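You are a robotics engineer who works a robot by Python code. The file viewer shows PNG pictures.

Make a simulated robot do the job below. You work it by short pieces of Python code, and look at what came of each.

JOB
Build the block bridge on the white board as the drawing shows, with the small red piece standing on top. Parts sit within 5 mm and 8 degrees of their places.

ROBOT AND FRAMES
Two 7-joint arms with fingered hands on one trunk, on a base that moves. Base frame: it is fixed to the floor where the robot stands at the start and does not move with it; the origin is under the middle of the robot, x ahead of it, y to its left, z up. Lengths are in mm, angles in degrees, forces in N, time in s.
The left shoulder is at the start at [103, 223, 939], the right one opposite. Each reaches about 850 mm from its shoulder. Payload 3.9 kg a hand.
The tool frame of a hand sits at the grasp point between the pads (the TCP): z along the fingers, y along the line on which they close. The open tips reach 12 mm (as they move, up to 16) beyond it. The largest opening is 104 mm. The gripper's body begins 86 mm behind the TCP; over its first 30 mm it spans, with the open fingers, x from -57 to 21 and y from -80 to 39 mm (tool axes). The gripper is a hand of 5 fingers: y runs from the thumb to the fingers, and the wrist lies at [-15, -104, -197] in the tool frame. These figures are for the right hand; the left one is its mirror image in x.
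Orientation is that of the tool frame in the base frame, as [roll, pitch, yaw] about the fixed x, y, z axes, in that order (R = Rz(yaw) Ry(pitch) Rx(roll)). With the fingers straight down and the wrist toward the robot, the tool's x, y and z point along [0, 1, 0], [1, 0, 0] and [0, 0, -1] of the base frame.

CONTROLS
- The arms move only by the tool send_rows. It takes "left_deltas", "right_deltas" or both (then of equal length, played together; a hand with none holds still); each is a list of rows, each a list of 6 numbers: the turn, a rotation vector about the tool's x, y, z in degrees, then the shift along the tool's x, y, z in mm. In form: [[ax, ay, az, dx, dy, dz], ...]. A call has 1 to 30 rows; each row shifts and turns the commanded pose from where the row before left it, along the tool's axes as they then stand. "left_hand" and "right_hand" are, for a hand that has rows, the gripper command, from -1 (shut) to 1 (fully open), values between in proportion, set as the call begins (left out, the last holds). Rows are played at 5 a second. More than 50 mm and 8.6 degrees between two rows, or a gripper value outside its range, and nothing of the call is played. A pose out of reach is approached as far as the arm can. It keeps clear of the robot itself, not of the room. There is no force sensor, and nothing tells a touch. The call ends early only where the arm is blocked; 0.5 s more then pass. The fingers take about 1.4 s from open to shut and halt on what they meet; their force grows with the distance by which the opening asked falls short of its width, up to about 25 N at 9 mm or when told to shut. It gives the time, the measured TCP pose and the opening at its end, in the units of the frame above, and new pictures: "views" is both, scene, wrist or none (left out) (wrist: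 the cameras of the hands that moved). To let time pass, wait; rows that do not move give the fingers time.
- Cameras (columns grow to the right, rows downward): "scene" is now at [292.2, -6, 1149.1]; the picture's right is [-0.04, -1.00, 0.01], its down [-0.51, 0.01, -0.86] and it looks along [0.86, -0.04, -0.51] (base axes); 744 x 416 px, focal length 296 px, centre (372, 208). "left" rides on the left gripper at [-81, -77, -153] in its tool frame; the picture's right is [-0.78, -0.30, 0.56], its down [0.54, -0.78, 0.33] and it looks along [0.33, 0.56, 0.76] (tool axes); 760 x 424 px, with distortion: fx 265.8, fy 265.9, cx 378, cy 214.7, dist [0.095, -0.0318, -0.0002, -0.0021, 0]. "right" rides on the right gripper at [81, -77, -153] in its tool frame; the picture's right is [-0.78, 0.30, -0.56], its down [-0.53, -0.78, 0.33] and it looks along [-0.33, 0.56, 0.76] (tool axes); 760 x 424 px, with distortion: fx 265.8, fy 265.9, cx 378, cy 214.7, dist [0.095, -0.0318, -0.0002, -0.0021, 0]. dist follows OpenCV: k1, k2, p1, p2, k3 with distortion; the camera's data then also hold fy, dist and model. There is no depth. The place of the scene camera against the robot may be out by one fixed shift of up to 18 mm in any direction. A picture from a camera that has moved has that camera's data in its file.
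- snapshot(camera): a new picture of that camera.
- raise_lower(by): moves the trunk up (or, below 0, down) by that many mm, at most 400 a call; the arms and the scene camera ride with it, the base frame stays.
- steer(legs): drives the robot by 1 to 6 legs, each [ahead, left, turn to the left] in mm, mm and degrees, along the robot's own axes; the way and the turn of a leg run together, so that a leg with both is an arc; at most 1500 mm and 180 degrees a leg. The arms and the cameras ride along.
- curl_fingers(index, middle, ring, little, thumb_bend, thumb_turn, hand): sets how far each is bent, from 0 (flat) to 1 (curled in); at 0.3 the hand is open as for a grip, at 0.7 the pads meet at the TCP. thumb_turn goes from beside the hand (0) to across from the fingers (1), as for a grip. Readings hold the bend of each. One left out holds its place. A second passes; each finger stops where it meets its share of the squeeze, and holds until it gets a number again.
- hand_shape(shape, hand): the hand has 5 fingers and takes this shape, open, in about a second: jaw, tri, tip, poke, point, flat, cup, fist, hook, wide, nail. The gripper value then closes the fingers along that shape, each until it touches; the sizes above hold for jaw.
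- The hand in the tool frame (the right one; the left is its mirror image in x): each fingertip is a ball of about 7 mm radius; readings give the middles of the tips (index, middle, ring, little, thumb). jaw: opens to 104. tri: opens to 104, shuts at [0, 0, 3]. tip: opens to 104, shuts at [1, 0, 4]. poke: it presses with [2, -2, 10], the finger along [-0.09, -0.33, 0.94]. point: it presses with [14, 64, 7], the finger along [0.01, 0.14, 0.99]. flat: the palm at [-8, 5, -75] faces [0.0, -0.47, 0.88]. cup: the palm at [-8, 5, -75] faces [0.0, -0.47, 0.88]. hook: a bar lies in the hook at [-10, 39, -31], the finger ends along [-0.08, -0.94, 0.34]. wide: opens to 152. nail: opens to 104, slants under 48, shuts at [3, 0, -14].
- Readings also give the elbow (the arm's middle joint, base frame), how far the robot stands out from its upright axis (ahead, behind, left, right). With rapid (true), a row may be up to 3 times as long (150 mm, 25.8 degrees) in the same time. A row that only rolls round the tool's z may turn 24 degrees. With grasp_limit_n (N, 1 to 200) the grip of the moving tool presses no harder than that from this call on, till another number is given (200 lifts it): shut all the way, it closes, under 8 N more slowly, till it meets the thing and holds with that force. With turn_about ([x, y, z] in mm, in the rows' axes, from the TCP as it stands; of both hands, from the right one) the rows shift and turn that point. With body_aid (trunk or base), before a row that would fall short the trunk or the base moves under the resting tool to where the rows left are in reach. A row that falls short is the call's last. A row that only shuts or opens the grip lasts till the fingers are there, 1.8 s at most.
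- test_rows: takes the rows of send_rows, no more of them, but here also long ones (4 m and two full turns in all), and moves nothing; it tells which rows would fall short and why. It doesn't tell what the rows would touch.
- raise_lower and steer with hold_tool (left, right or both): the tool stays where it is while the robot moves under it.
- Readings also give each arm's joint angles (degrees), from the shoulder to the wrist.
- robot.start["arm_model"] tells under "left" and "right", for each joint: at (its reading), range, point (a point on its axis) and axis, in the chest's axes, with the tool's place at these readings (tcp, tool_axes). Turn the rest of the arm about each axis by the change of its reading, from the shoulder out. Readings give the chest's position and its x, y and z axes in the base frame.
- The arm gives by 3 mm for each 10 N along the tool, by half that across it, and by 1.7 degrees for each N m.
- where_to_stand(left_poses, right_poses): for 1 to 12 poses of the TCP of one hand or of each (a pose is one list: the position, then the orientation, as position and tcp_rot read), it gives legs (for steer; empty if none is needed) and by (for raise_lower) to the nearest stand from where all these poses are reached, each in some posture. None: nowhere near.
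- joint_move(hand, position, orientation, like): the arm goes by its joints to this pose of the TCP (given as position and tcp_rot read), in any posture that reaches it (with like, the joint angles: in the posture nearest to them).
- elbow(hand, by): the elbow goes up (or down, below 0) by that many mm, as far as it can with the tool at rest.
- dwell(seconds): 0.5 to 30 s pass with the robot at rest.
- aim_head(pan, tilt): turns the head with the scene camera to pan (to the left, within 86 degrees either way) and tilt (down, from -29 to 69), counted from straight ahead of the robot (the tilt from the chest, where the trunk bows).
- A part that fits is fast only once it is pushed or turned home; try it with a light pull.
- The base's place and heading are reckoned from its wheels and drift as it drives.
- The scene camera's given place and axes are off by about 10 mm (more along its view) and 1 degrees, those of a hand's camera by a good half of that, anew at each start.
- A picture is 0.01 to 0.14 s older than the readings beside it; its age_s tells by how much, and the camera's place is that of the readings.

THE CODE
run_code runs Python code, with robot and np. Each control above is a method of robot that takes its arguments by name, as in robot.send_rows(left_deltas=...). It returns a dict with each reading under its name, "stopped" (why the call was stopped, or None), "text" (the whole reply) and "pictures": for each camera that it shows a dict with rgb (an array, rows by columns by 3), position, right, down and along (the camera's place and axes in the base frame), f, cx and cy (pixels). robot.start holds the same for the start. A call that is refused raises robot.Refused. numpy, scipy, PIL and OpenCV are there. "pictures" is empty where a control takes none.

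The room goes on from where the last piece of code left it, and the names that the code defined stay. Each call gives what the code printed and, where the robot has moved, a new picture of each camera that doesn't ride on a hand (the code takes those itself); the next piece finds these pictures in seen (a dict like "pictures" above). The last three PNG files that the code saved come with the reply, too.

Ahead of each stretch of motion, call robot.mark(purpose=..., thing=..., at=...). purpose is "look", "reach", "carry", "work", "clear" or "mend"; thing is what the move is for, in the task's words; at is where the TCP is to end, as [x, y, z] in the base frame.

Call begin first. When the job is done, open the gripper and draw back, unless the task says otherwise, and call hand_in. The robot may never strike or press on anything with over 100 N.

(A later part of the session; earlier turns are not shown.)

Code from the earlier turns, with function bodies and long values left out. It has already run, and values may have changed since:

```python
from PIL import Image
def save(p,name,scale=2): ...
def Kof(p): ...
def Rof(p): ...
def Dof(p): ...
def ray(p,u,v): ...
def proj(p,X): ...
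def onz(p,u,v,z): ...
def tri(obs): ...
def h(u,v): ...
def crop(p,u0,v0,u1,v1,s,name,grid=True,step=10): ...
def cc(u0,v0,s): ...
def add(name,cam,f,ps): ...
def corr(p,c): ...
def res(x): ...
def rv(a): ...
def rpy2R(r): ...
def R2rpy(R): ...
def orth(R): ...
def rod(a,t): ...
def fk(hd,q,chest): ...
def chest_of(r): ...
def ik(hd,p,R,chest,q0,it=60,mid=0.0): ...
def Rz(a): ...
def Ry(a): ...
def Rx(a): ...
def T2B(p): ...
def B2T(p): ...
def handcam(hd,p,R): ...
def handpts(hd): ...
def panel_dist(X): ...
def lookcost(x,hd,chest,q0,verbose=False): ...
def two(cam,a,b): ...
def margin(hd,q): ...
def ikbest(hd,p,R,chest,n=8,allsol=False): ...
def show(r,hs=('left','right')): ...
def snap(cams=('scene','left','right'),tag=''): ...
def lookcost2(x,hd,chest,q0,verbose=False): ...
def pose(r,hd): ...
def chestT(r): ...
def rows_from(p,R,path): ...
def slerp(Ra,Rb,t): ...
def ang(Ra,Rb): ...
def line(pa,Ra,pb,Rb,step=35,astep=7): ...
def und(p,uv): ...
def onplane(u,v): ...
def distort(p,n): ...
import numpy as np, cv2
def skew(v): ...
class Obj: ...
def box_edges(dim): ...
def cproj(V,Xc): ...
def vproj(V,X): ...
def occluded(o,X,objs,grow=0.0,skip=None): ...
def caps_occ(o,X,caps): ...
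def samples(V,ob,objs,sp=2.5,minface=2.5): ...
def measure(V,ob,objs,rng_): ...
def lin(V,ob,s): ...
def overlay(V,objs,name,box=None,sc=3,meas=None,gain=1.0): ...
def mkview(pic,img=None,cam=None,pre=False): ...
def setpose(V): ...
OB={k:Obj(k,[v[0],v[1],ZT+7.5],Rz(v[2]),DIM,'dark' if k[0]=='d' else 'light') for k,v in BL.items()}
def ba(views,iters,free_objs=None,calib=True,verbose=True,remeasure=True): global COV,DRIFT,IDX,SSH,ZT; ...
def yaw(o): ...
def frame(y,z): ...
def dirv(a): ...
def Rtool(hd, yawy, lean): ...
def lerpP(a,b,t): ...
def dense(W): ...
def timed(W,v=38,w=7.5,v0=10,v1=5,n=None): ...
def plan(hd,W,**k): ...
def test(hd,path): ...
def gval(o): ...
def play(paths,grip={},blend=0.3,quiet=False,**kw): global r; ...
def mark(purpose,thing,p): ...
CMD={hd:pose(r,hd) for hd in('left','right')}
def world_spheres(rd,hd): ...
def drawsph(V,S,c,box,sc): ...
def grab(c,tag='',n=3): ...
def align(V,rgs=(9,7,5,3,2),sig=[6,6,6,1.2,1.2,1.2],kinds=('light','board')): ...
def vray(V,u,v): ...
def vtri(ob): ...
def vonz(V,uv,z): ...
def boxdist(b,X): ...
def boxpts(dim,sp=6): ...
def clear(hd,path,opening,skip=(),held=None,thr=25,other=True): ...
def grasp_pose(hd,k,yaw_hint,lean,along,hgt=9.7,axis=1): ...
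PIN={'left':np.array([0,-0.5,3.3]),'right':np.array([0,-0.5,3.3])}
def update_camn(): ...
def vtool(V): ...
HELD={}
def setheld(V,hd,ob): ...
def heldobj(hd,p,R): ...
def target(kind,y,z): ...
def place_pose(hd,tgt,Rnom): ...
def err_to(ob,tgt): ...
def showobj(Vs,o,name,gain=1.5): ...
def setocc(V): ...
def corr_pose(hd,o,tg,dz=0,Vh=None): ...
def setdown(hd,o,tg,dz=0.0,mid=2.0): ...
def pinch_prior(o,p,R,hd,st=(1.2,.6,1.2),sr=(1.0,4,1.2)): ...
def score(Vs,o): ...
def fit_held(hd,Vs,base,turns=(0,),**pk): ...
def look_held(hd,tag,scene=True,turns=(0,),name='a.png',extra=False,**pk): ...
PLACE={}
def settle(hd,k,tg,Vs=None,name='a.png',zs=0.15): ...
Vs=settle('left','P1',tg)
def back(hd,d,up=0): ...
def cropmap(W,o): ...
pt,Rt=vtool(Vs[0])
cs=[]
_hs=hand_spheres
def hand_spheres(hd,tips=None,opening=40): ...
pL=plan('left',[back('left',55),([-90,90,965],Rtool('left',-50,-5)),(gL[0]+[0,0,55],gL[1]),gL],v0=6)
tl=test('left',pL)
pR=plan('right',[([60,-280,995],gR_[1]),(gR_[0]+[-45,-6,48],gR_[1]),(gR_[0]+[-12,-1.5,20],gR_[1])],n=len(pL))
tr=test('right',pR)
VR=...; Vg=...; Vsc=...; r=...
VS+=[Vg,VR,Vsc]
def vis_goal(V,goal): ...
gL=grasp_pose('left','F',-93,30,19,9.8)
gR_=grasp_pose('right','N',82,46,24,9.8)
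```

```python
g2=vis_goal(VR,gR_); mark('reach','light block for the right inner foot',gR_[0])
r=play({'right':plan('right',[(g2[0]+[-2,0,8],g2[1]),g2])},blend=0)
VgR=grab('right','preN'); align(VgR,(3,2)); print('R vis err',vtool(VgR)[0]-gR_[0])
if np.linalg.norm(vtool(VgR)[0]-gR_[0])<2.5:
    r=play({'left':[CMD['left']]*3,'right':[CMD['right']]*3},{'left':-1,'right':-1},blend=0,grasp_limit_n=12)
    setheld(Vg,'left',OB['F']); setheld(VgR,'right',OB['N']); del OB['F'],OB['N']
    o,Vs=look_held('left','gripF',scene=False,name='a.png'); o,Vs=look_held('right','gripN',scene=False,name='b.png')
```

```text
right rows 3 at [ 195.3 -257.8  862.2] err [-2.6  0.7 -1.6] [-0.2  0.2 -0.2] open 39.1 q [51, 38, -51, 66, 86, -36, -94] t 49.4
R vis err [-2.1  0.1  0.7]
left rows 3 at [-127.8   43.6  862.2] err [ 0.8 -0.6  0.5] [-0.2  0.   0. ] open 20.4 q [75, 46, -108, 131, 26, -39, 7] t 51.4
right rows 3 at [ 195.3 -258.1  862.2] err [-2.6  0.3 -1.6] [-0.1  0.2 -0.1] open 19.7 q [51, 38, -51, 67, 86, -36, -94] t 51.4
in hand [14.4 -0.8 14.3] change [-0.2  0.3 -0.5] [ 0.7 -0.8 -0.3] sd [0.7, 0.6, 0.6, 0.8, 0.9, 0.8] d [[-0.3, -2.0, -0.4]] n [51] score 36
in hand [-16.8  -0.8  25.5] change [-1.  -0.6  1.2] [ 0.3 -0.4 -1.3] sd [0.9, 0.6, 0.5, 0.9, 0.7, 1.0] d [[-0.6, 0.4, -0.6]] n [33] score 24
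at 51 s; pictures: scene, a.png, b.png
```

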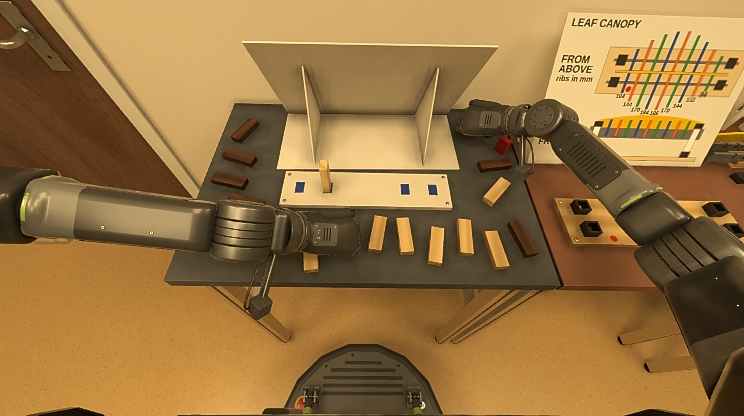

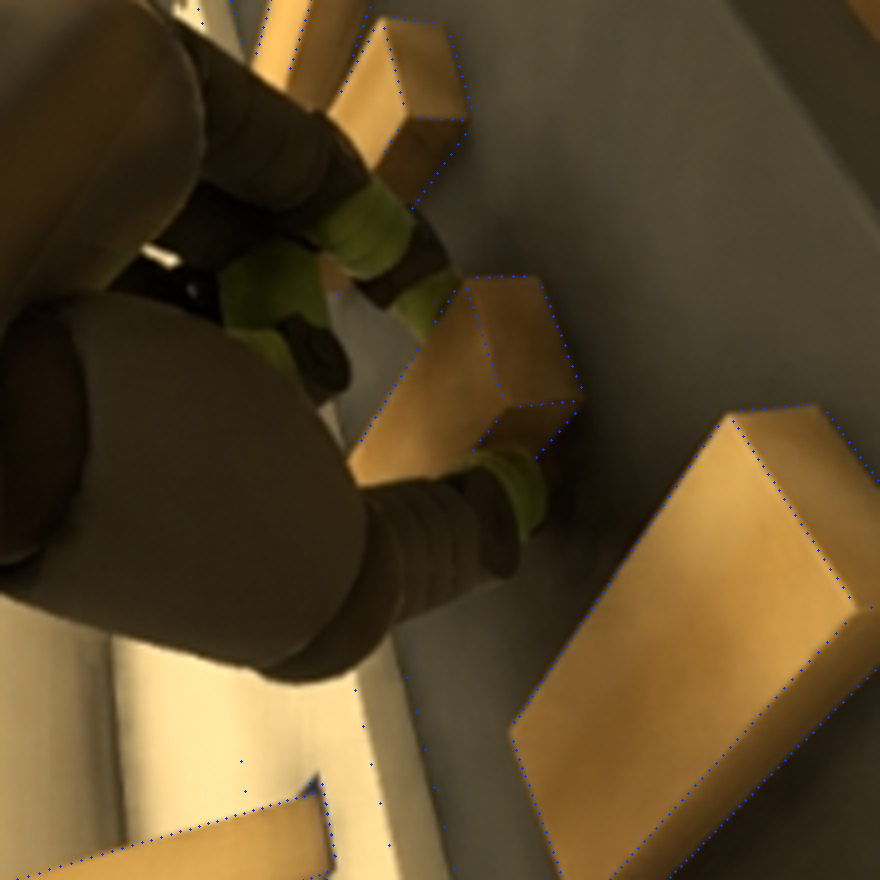

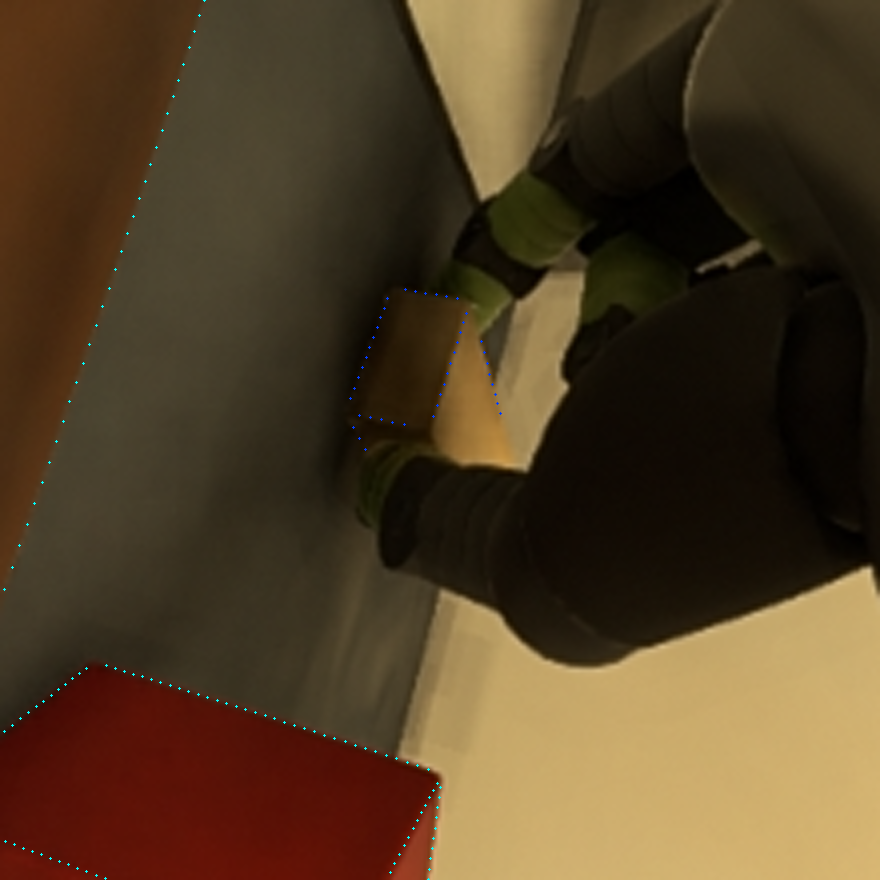

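```python
def creep(hd,deg):
    H=HELD[hd]; dR=Ry(-deg if hd=='left' else deg); g=PIN[hd]
    HELD[hd]=(g+dR@(H[0]-g),dR@H[1],*H[2:])
H0={hd:HELD[hd] for hd in HELD}
for hd in HELD: creep(hd,3)
tgL=target('up',143.5,37.5); tgR=target('up',-83.5,37.5)
ppL=place_pose('left',tgL,Rtool('left',0,-60)); ppR=place_pose('right',tgR,Rtool('right',0,-45)); print(ppL[0],ppR[0],ppL[1][:,2],ppR[1][:,2])
p0,R0_=CMD['left']
pL=plan('left',[(p0+[0,0,45],R0_),([-85,140,965],Rtool('left',-40,-25)),(ppL[0]+[-3,6,50],ppL[1]),(ppL[0]+[0,0,8],ppL[1])],w=8)
p0,R0_=CMD['right']
pR=plan('right',[(p0+[-30,-4,45],R0_),([50,-270,990],Rtool('right',65,30)),([-10,-150,985],Rtool('right',15,-30)),(ppR[0]+[0,-3,45],ppR[1]),(ppR[0]+[0,0,8],ppR[1])],w=8)
tl,tr=test('left',pL),test('right',pR)
print(len(pL),tl,clear('left',pL,22,held=HELD['left'])); print(len(pR),tr,clear('right',pR,22,held=HELD['right']))
```

```text
[ -2.5 146.2 917.9] [ -1.5 -91.1 928.3] [ 0.  -0.8 -0.6] [-0.   0.7 -0.8]
22 every row is in reach {'E': (18.1, 'row0.0', 's22'), 'G': (22.6, 'row0.0', 's7'), 'held-board': (8.0, 'row21.0'), 'table': (13.7, 'row0.0', 's24'), 'held-table': (8.7, 'row0.0')}
23 every row is in reach {'red': (19.8, 'row0.0', 's15'), 'panel': (12.4, 'row0.0', 's39'), 'plate': (23.6, 'row0.0', 's9'), 'held-wall': (24.5, 'row0.0'), 'table': (14.3, 'row0.0', 's24'), 'held-table': (8.5, 'row0.0'), 'held-board': (8.0, 'row22.0')}
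at 51 s; pictures: scene
```

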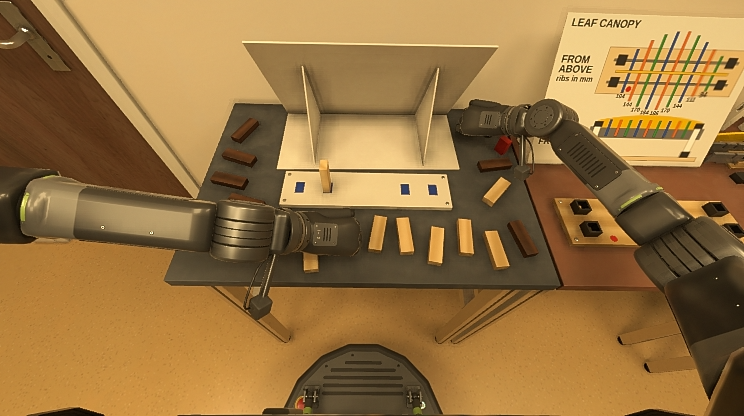

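```python
mark('carry','light blocks as the left outer and right inner feet',ppL[0])
r=play({'left':pL,'right':pR})
oL,VsL=look_held('left','hoverP2',turns=(0,-3,3),name='a.png'); print('err',*err_to(oL,tgL))
oR,VsR=look_held('right','hoverP3',turns=(0,-3,3),name='b.png'); print('err',*err_to(oR,tgR))
```

```text
left rows 22 at [ -1.7 147.2 923.3] err [ 0.8  1.  -2.6] [0.1 0.1 0. ] open 19.8 q [70, 65, -97, 108, 72, -4, 68] t 57.3
right rows 23 at [ -4.8 -90.6 935.6] err [-3.3  0.5 -0.7] [-0.2  0.1  0.1] open 19.7 q [36, 45, -44, 116, 48, -54, 68] t 57.3
in hand [14.4 -1.4 14.7] change [ 0.7 -0.6 -0.3] [-0.1  3.7  0.1] sd [0.3, 0.2, 0.4, 0.4, 0.4, 0.6] d [[0.6, -1.4, -0.9], [0.1, 0.3, -0.0]] n [57, 45] score 78
err [1.2 2.2 4.9] [3.8 0.  0.1]
in hand [-15.5  -1.7  24.8] change [ 0.1 -1.  -1.5] [ 0.6 -2.1  0.6] sd [0.4, 0.2, 0.6, 0.3, 0.5, 0.6] d [[0.9, 0.2, -1.1], [0.1, 0.3, -0.0]] n [44, 20] score 54
err [-1.2 -1.4  7.3] [-2.5  0.9  0.1]
at 57 s; pictures: scene, a.png, b.png
```

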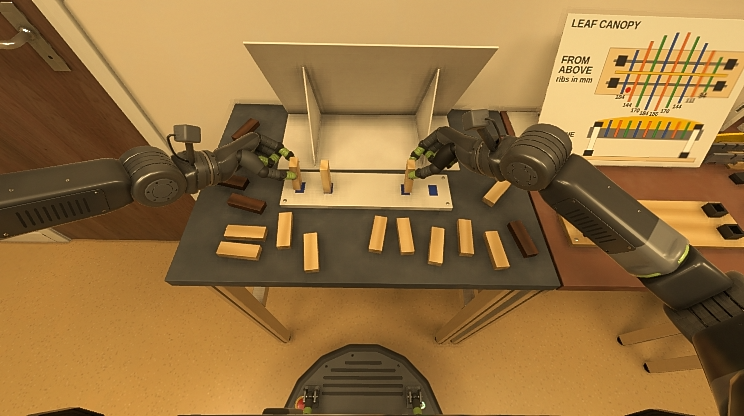

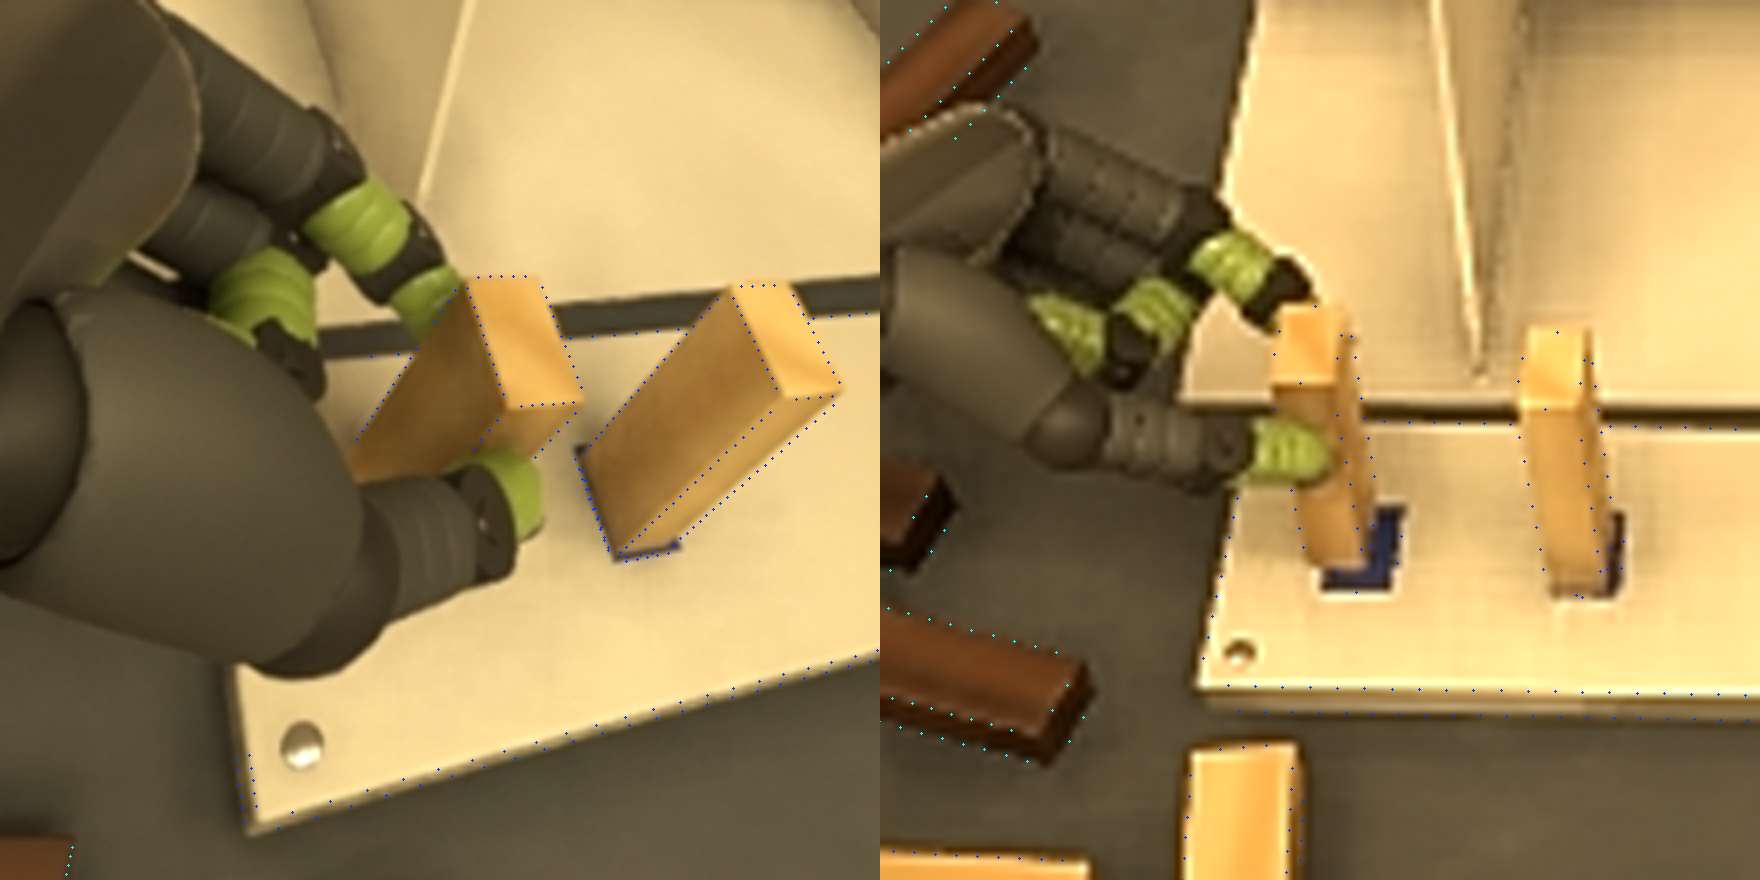

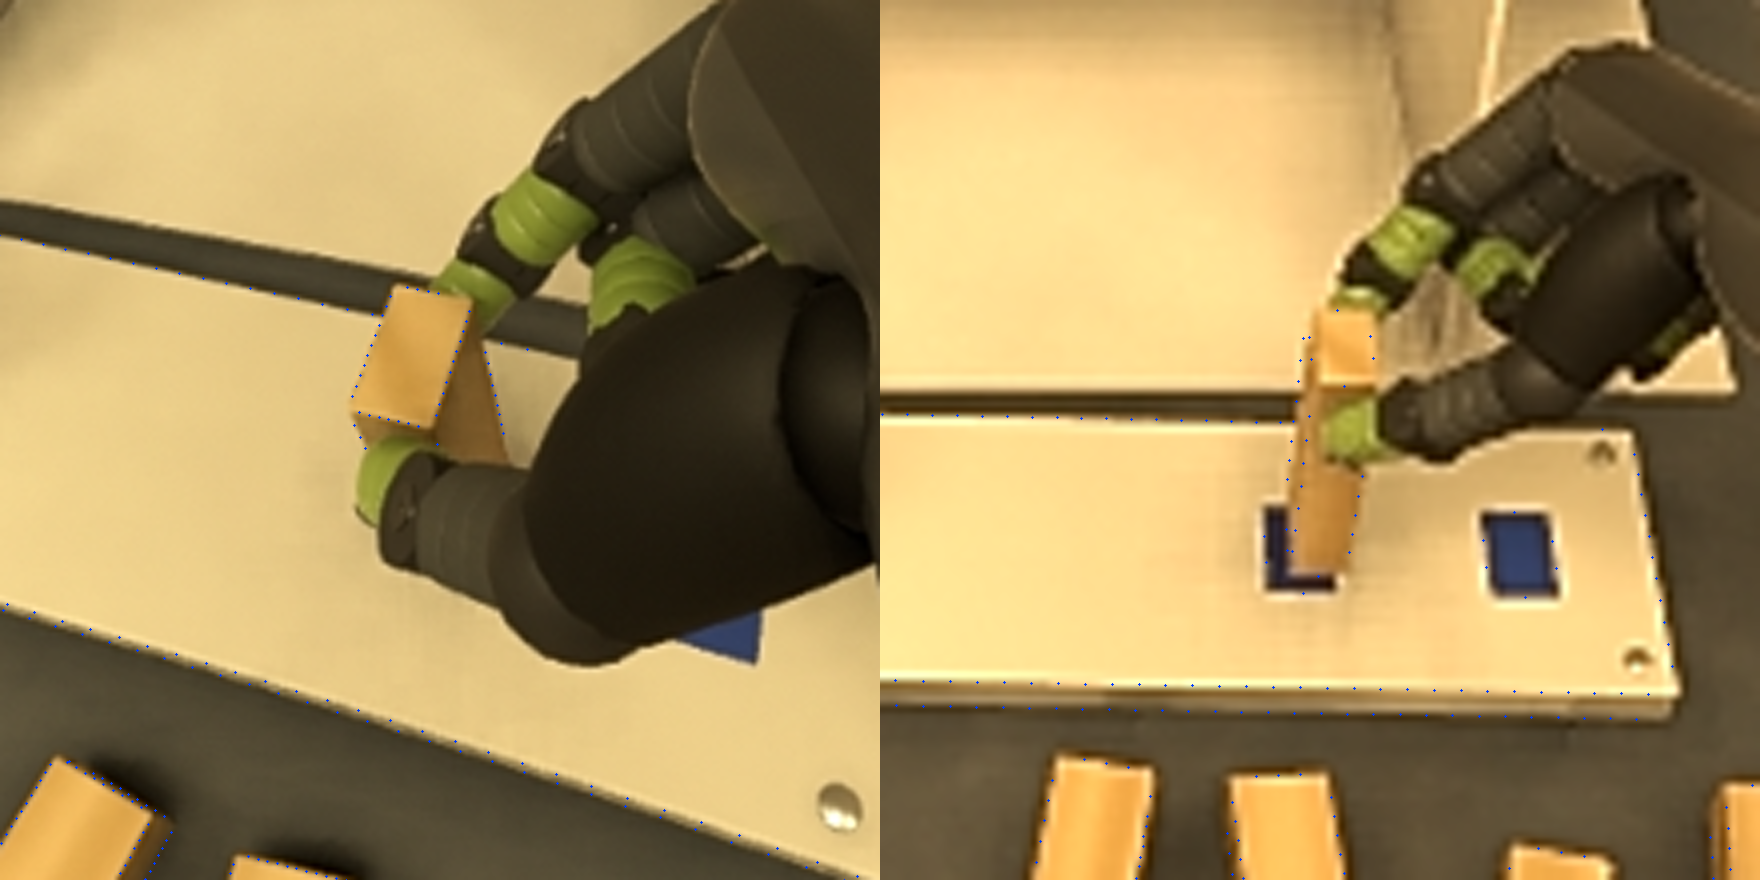

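```python
def downpath(hd,o,tg,dz=0.0,mid=2.0,dy=0):
    tg=(tg[0]+OB['board'].R@[0,dy,0],tg[1])
    a=corr_pose(hd,o,tg,dz); b=corr_pose(hd,o,tg,dz+mid)
    hgt=o.p[2]-tg[0][2]-dz; n=max(1,int(np.ceil(max(np.linalg.norm(b[0]-CMD[hd][0])/4,ang(b[1],CMD[hd][1])/3))))
    return [lerpP(CMD[hd],b,(i+1)/n) for i in range(n)]+[a] if hgt>mid+0.5 else [a]
r=play({'left':downpath('left',oL,tgL,0,dy=-0.5),'right':downpath('right',oR,tgR,0,dy=0.5)},blend=0)
tight=dict(st=(.7,.5,.7),sr=(.7,1.5,.7))
oL,VsL=look_held('left','downP2',name='a.png',**tight); print('err',*err_to(oL,tgL))
oR,VsR=look_held('right','downP3',name='b.png',**tight); print('err',*err_to(oR,tgR))
```

```text
left rows 3 at [ -4.  145.2 919.7] err [-0.5  0.1 -0.2] [0.3 0.3 0.2] open 19.8 q [78, 64, -110, 107, 73, 5, 71] t 58.4
right rows 3 at [ -2.2 -90.4 929.1] err [-0.5 -0.   0.5] [ 0.1  0.1 -0.1] open 19.7 q [33, 45, -43, 115, 48, -49, 67] t 58.4
in hand [14.6 -1.5 14.9] change [ 0.1 -0.1  0.1] [-0.   0.2 -0.2] sd [0.2, 0.2, 0.3, 0.4, 0.3, 0.5] d [[0.1, -0.4, -1.9], [0.1, 0.2, -0.0]] n [55, 44] score 73
err [-0.3 -0.5  0.1] [0.3 0.3 0.3]
in hand [-15.4  -2.1  24.5] change [ 0.1 -0.4 -0.2] [ 0.2 -0.1  0.3] sd [0.4, 0.2, 0.5, 0.4, 0.5, 0.5] d [[0.9, 0.2, -1.8], [0.1, 0.3, 0.0]] n [44, 39] score 63
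err [0.2 0.7 0.2] [ 0.2  0.3 -0.4]
at 58 s; pictures: scene, a.png, b.png
```

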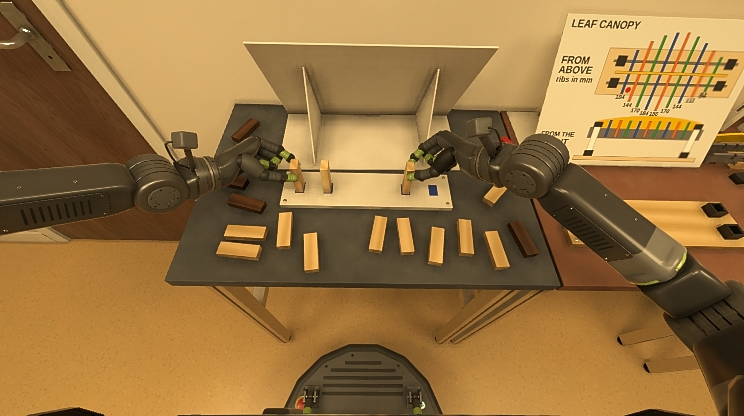

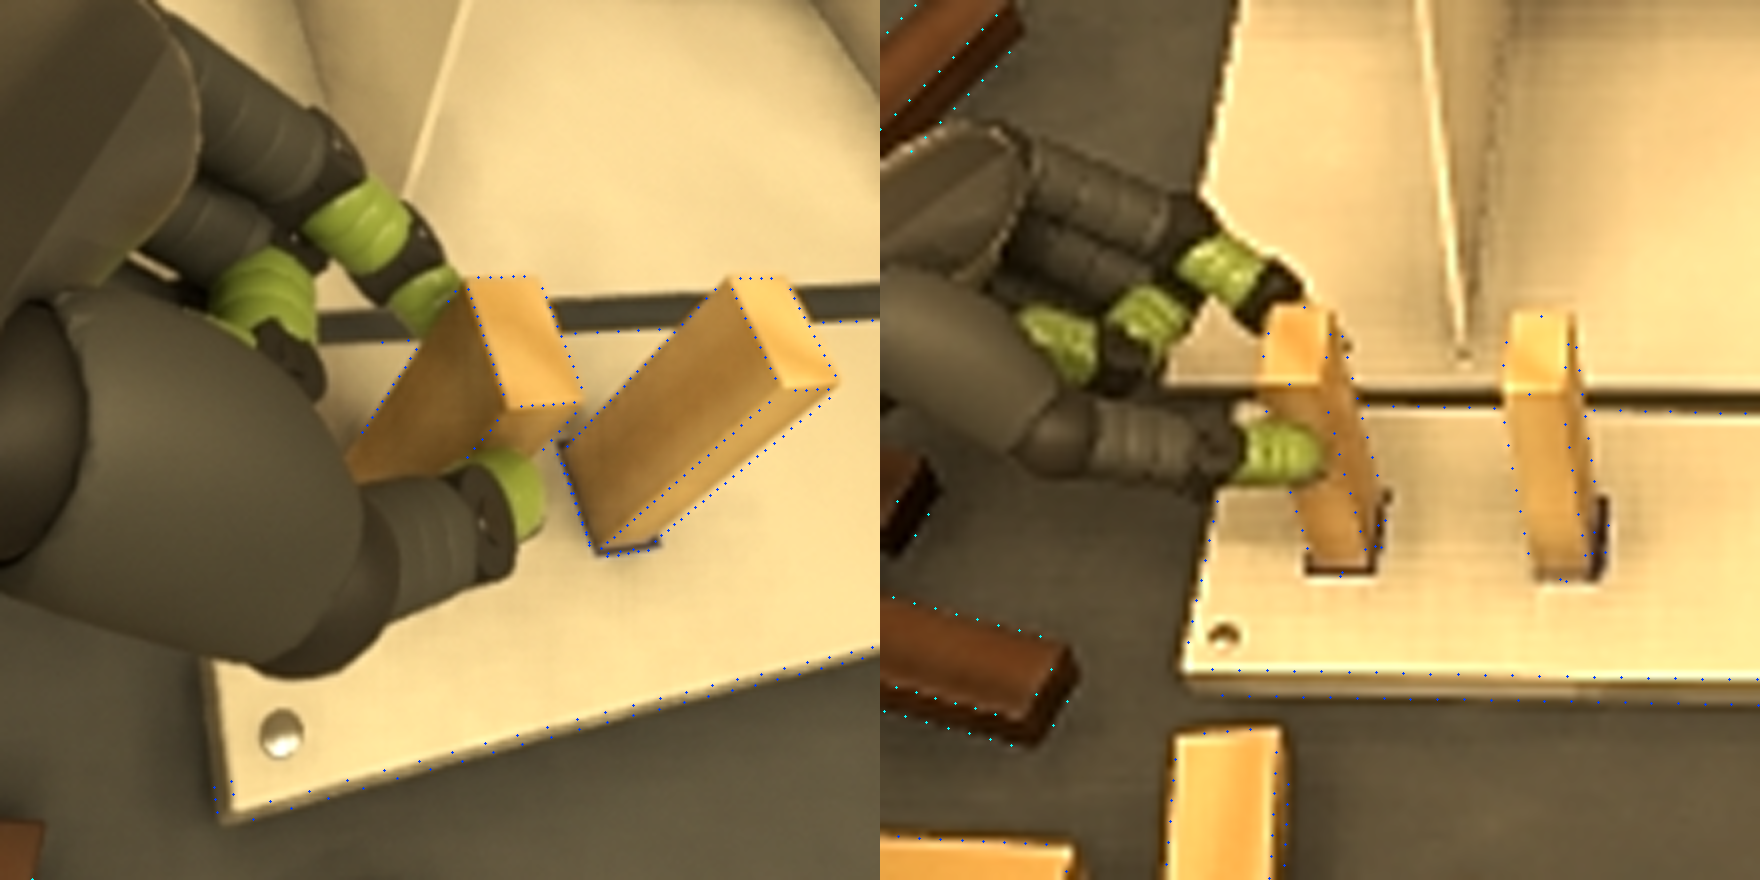

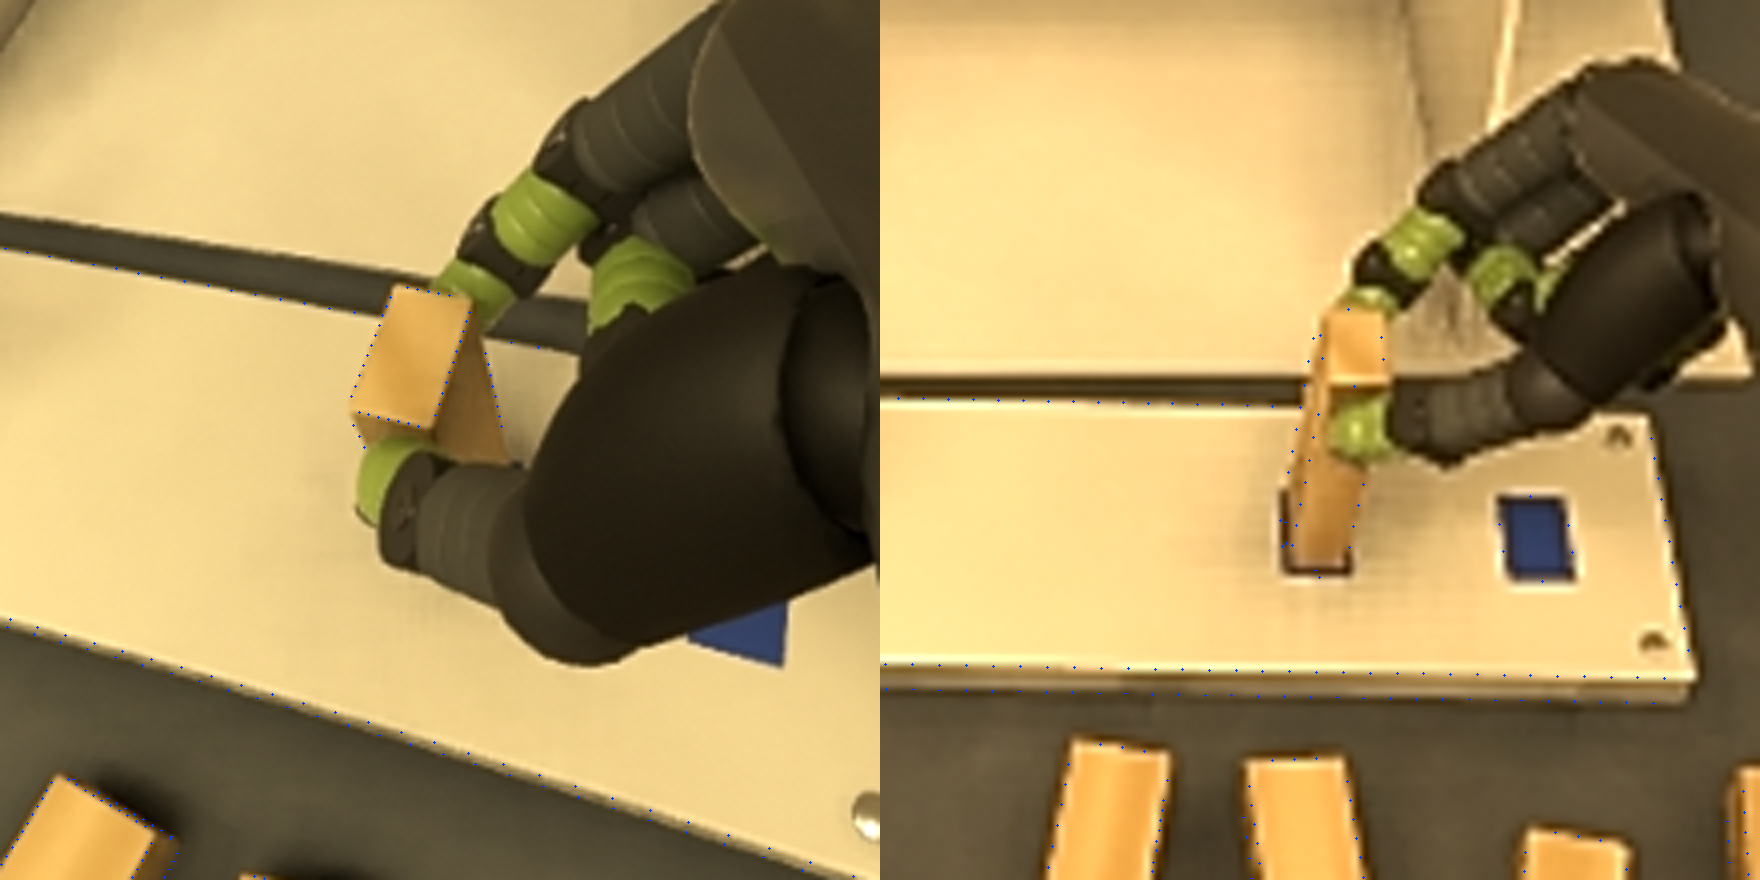

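```python
LAST={'left':oL,'right':oR}
mark('clear','left outer and right inner feet',CMD['left'][0])
r=play({'left':[CMD['left']],'right':[CMD['right']]},{'left':gval(42),'right':gval(42)},blend=0)
Vs=settle('left','P2',tgL,name='a.png'); VS+=Vs; Vs=settle('right','P3',tgR,name='b.png'); VS+=Vs
ba(VS,[1.5],verbose=4); update_camn()
def tgt_of(k): return PLACE[k]
SPEC={'P1':('up',83.5,37.5),'P2':('up',143.5,37.5),'P3':('up',-83.5,37.5),'P4':('up',-143.5,37.5)}
for s,n in((1,'L'),(-1,'R')):
    for i in range(4): SPEC[f'{n}{i+1}']=('flat',s*(113.5-20*i),82.5+15*i)
    for i in range(3): SPEC[f'W{n}{i+1}']=('up',s*(143.5-20*i),127.5+15*i)
SPEC['key']=('flat',0,142.5); SPEC['top']=('red',0,170)
def report():
    for k in SPEC:
        if k in OB: e=err_to(OB[k],target(*SPEC[k])); print(k,e[0],e[1],end=' | ')
    print()
report()
gL=grasp_pose('left','C',-95,0,0,9.8,axis=0); gR_=grasp_pose('right','M',48,35,19,9.8)
pL=plan('left',[back('left',55,10),([-90,225,965],Rtool('left',-45,-25)),(gL[0]+[0,0,55],gL[1]),gL],v0=6)
print(len(pL),test('left',pL),clear('left',pL[:5],42),clear('left',pL[4:],88))
pR=plan('right',[back('right',55,10),([-20,-210,975],Rtool('right',25,-5)),(gR_[0]+[0,0,55],gR_[1]),gR_],v0=6)
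print(len(pR),test('right',pR),clear('right',pR,42))
```

```text
left rows 1 at [ -4.1 145.2 919.7] err [-0.6  0.1 -0.2] [0.3 0.3 0.2] open 40.7 q [78, 64, -110, 107, 73, 5, 71] t 60.2
right rows 1 at [ -2.5 -89.9 929.1] err [-0.7  0.5  0.5] [ 0.1  0.1 -0.1] open 43.3 q [33, 45, -43, 115, 48, -49, 67] t 60.2
P2 placed err [-0.1 -1.   0. ] [ 0.   0.1 -0.5] sd [0.2, 0.2, 0.1, 0.2, 0.2, 0.6] score 89 of [80, 48]
P3 placed err [-0.8 -1.2 -0. ] [-0.   0.   0.2] sd [0.2, 0.1, 0.1, 0.2, 0.2, 0.5] score 74 of [56, 42]
scene [-0.9, -2.99, -5.44, 0.32, -1.42, 1.0] sd [5.25, 1.99, 2.17, 0.06, 0.06, 0.06]
left [5.12, -2.59, -2.29, 0.69, 0.17, 0.19] sd [0.32, 0.31, 0.45, 0.05, 0.04, 0.04]
right [2.36, 0.37, -3.02, 0.65, -0.06, -0.47] sd [0.39, 0.42, 0.51, 0.06, 0.05, 0.06]
SSH [-10.9   2.5  -3.9] drift [-0.73, 2.12, 0.08, -0.0, -0.0, 0.34] ZT 849.15 +- 0.36 EB [0.04, 0.12, 0.01]
  left relP2 n 1165 med 0.15 [0.22, -0.48, -1.28, 0.0, 0.06, 0.0]
  scene relP2 n 711 med 0.14 [0.04, 0.12, 0.03, 0.01, -0.0, 0.01]
  right relP3 n 1042 med 0.18 [0.79, 0.57, -1.02, -0.07, -0.01, 0.02]
  scene relP3 n 745 med 0.14 [0.06, 0.13, 0.01, 0.01, -0.0, 0.01]
P1 [-0.4  1.4  0.1] [ 0.2  0.  -1. ] | P2 [-0.  -0.7  0.2] [-0.1 -0.1 -0.5] | P3 [-0.7 -1.3 -0. ] [0.  0.  0.2] | 
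22 every row is in reach {'P2': (8.1, 'row0.0', 's11')} {'C': (5.4, 'row17.0', 's9'), 'D': (13.8, 'row17.0', 's11'), 'B': (20.3, 'row16.0', 's24'), 'table': (2.8, 'row17.0', 's24')}
20 every row is in reach {'P3': (7.3, 'row0.0', 's24'), 'M': (8.4, 'row19.0', 's24'), 'table': (2.8, 'row19.0', 's24'), 'd6': (21.8, 'row19.0', 's19')}
at 60 s; pictures: scene, a.png, b.png
```

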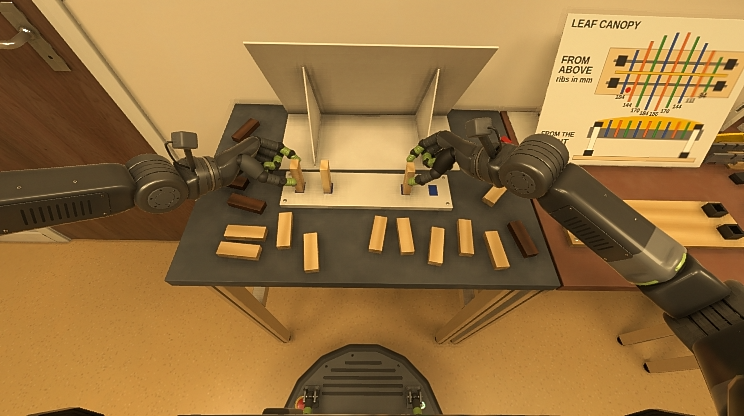

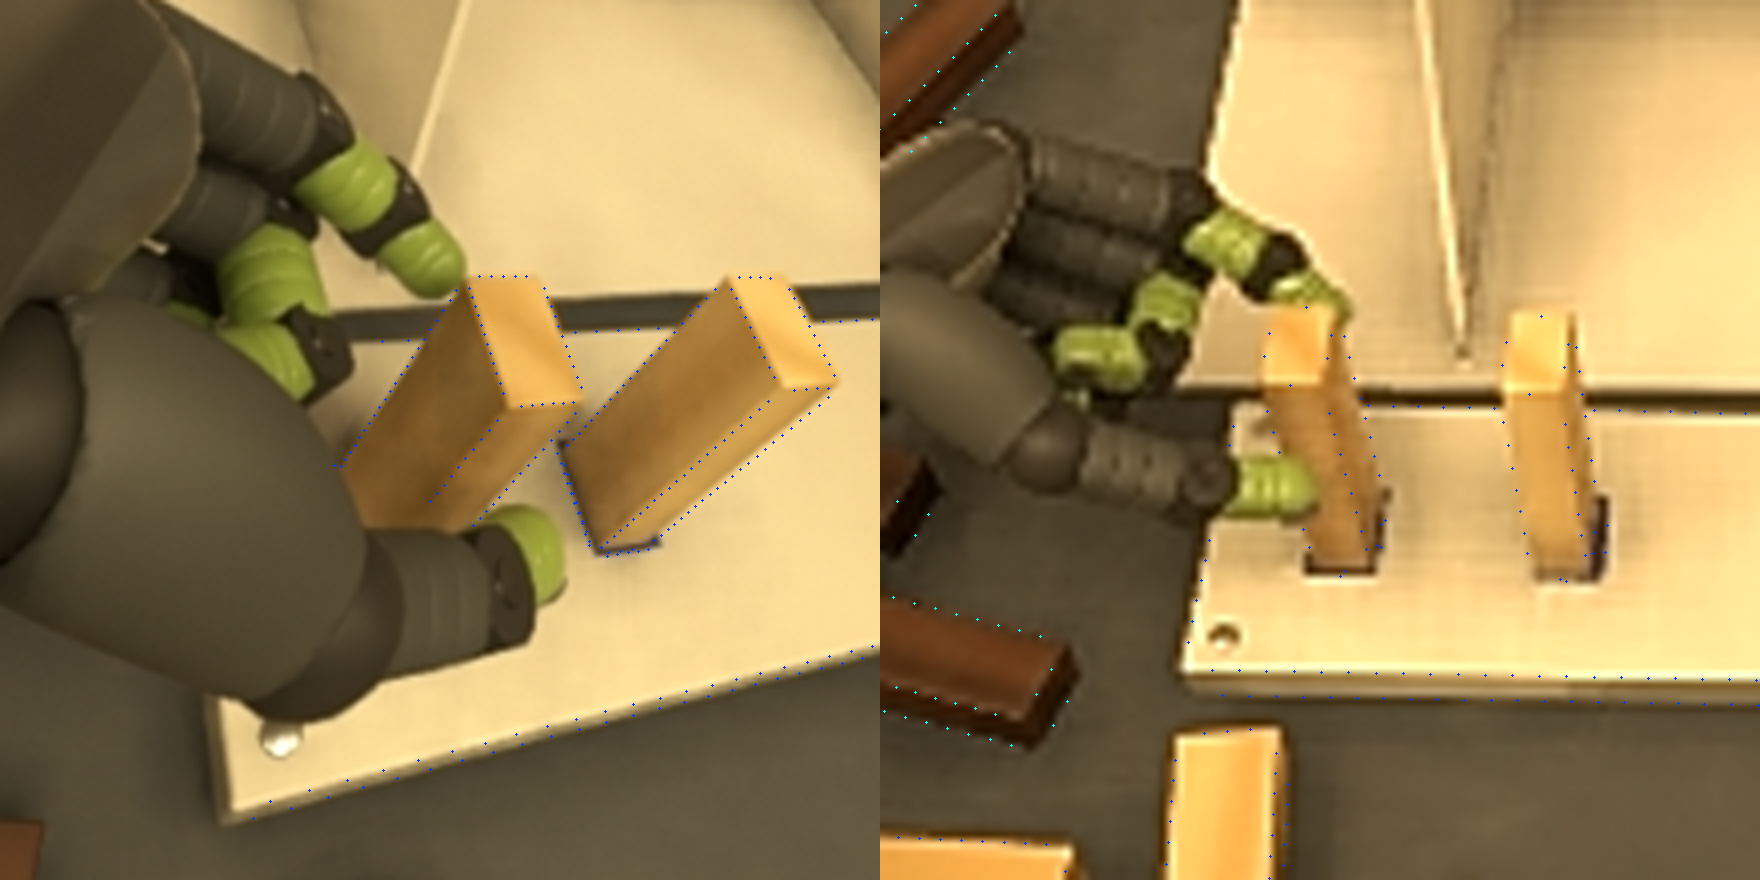

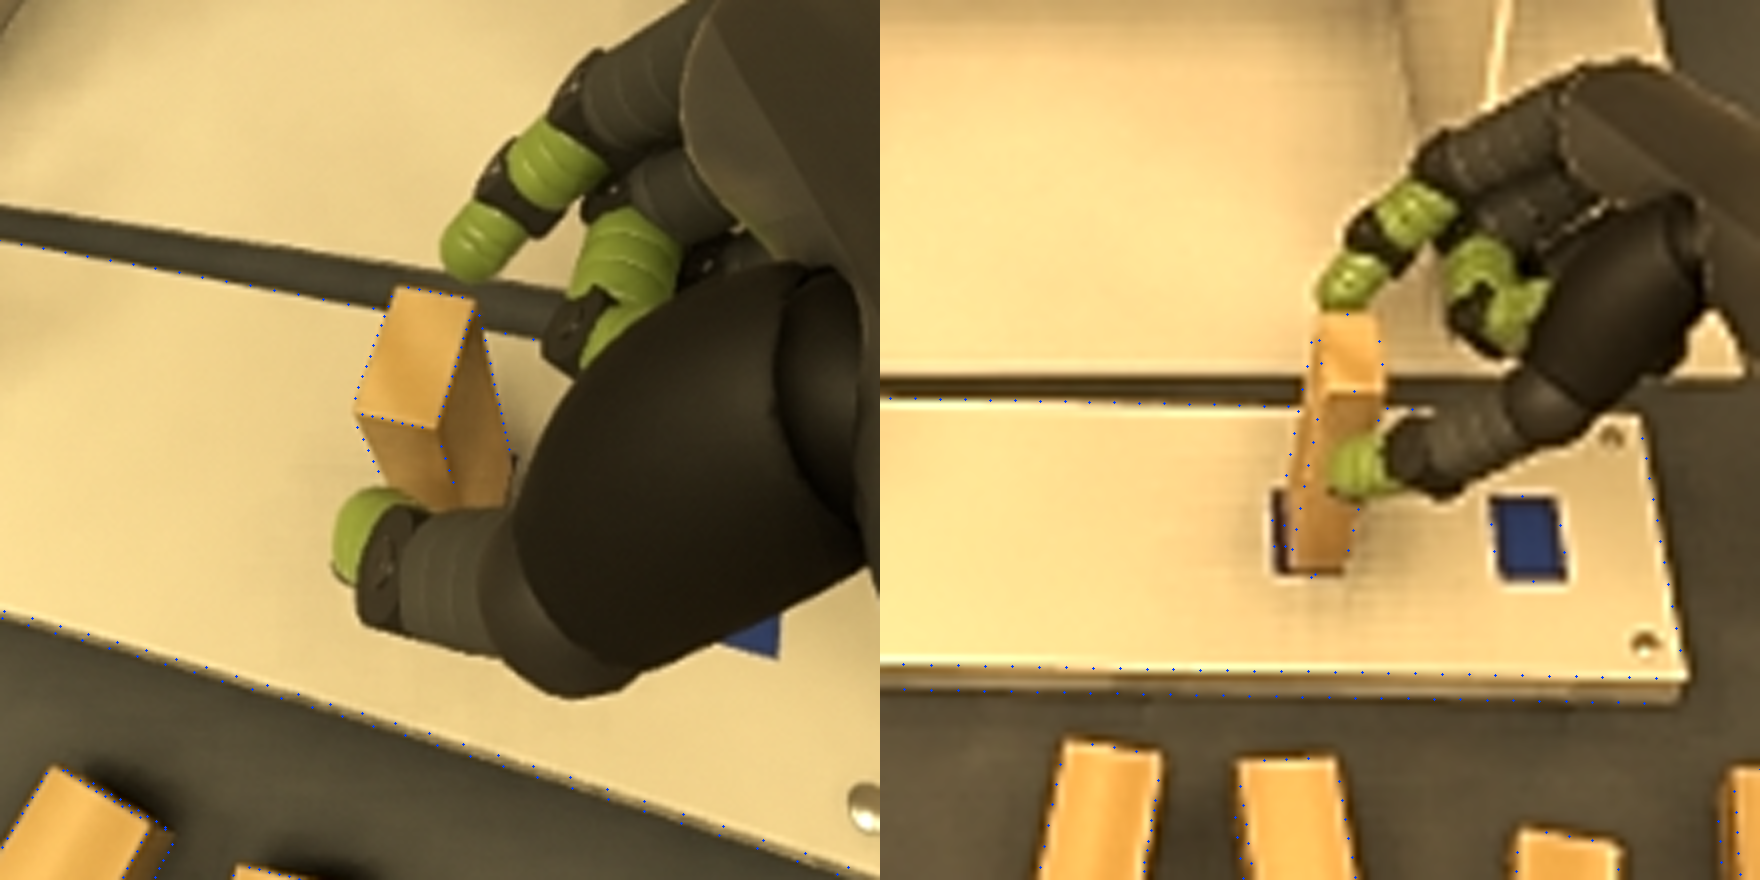

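```python
def arrive(hd,goal,tag):
    V=grab(hd,tag); align(V,(4,3,2),sig=[2,2,2,.4,.4,.4]); p,R=vtool(V); e=goal[1].T@(p-goal[0])
    print(hd,'vis err world',p-goal[0],'tool',e,'ang %.1f'%ang(R,goal[1]),'tips',r[hd+'_fingertips'][0],r[hd+'_fingertips'][4]); return V,p-goal[0]
gL=grasp_pose('left','C',-95,0,0,10.2,axis=0)
pL=plan('left',[back('left',55,10),([-90,225,965],Rtool('left',-45,-25)),(gL[0]+[0,0,55],gL[1]),gL],v0=6)
mark('reach','light blocks for the left first step and right outer foot',gL[0])
r=play({'left':pL,'right':pR},{'left':gval(89)})
VgL,eL=arrive('left',gL,'preC'); VgR,eR=arrive('right',gR_,'preM')
showobj([VgL],OB['C'],'a.png',1.4); showobj([VgR],OB['M'],'b.png',1.4)
```

```text
left rows 22 at [-152.   235.1  862.1] err [ 0.1 -0.4 -0.6] [ 0.2  0.1 -0.1] open 92.3 q [97, 70, -123, 114, -61, 45, 107] t 65.9
right rows 20 at [ -17.1 -271.8  861.3] err [-2.   1.2 -0.4] [ 0.1  0.2 -0.1] open 43.8 q [38, 64, -61, 122, 20, -53, 12] t 65.9
left vis err world [ 0.6  0.9 -0.8] tool [ 0.5 -1.   0.8] ang 0.3 tips [-0.6, 52.1, 4.0] [-0.3, -52.2, 2.3]
right vis err world [-1.9  0.8 -1. ] tool [ 2.1 -0.7 -0.3] ang 0.4 tips [-0.5, 29.1, 3.6] [0.1, -29.2, 3.3]
at 66 s; pictures: scene, a.png, b.png
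```

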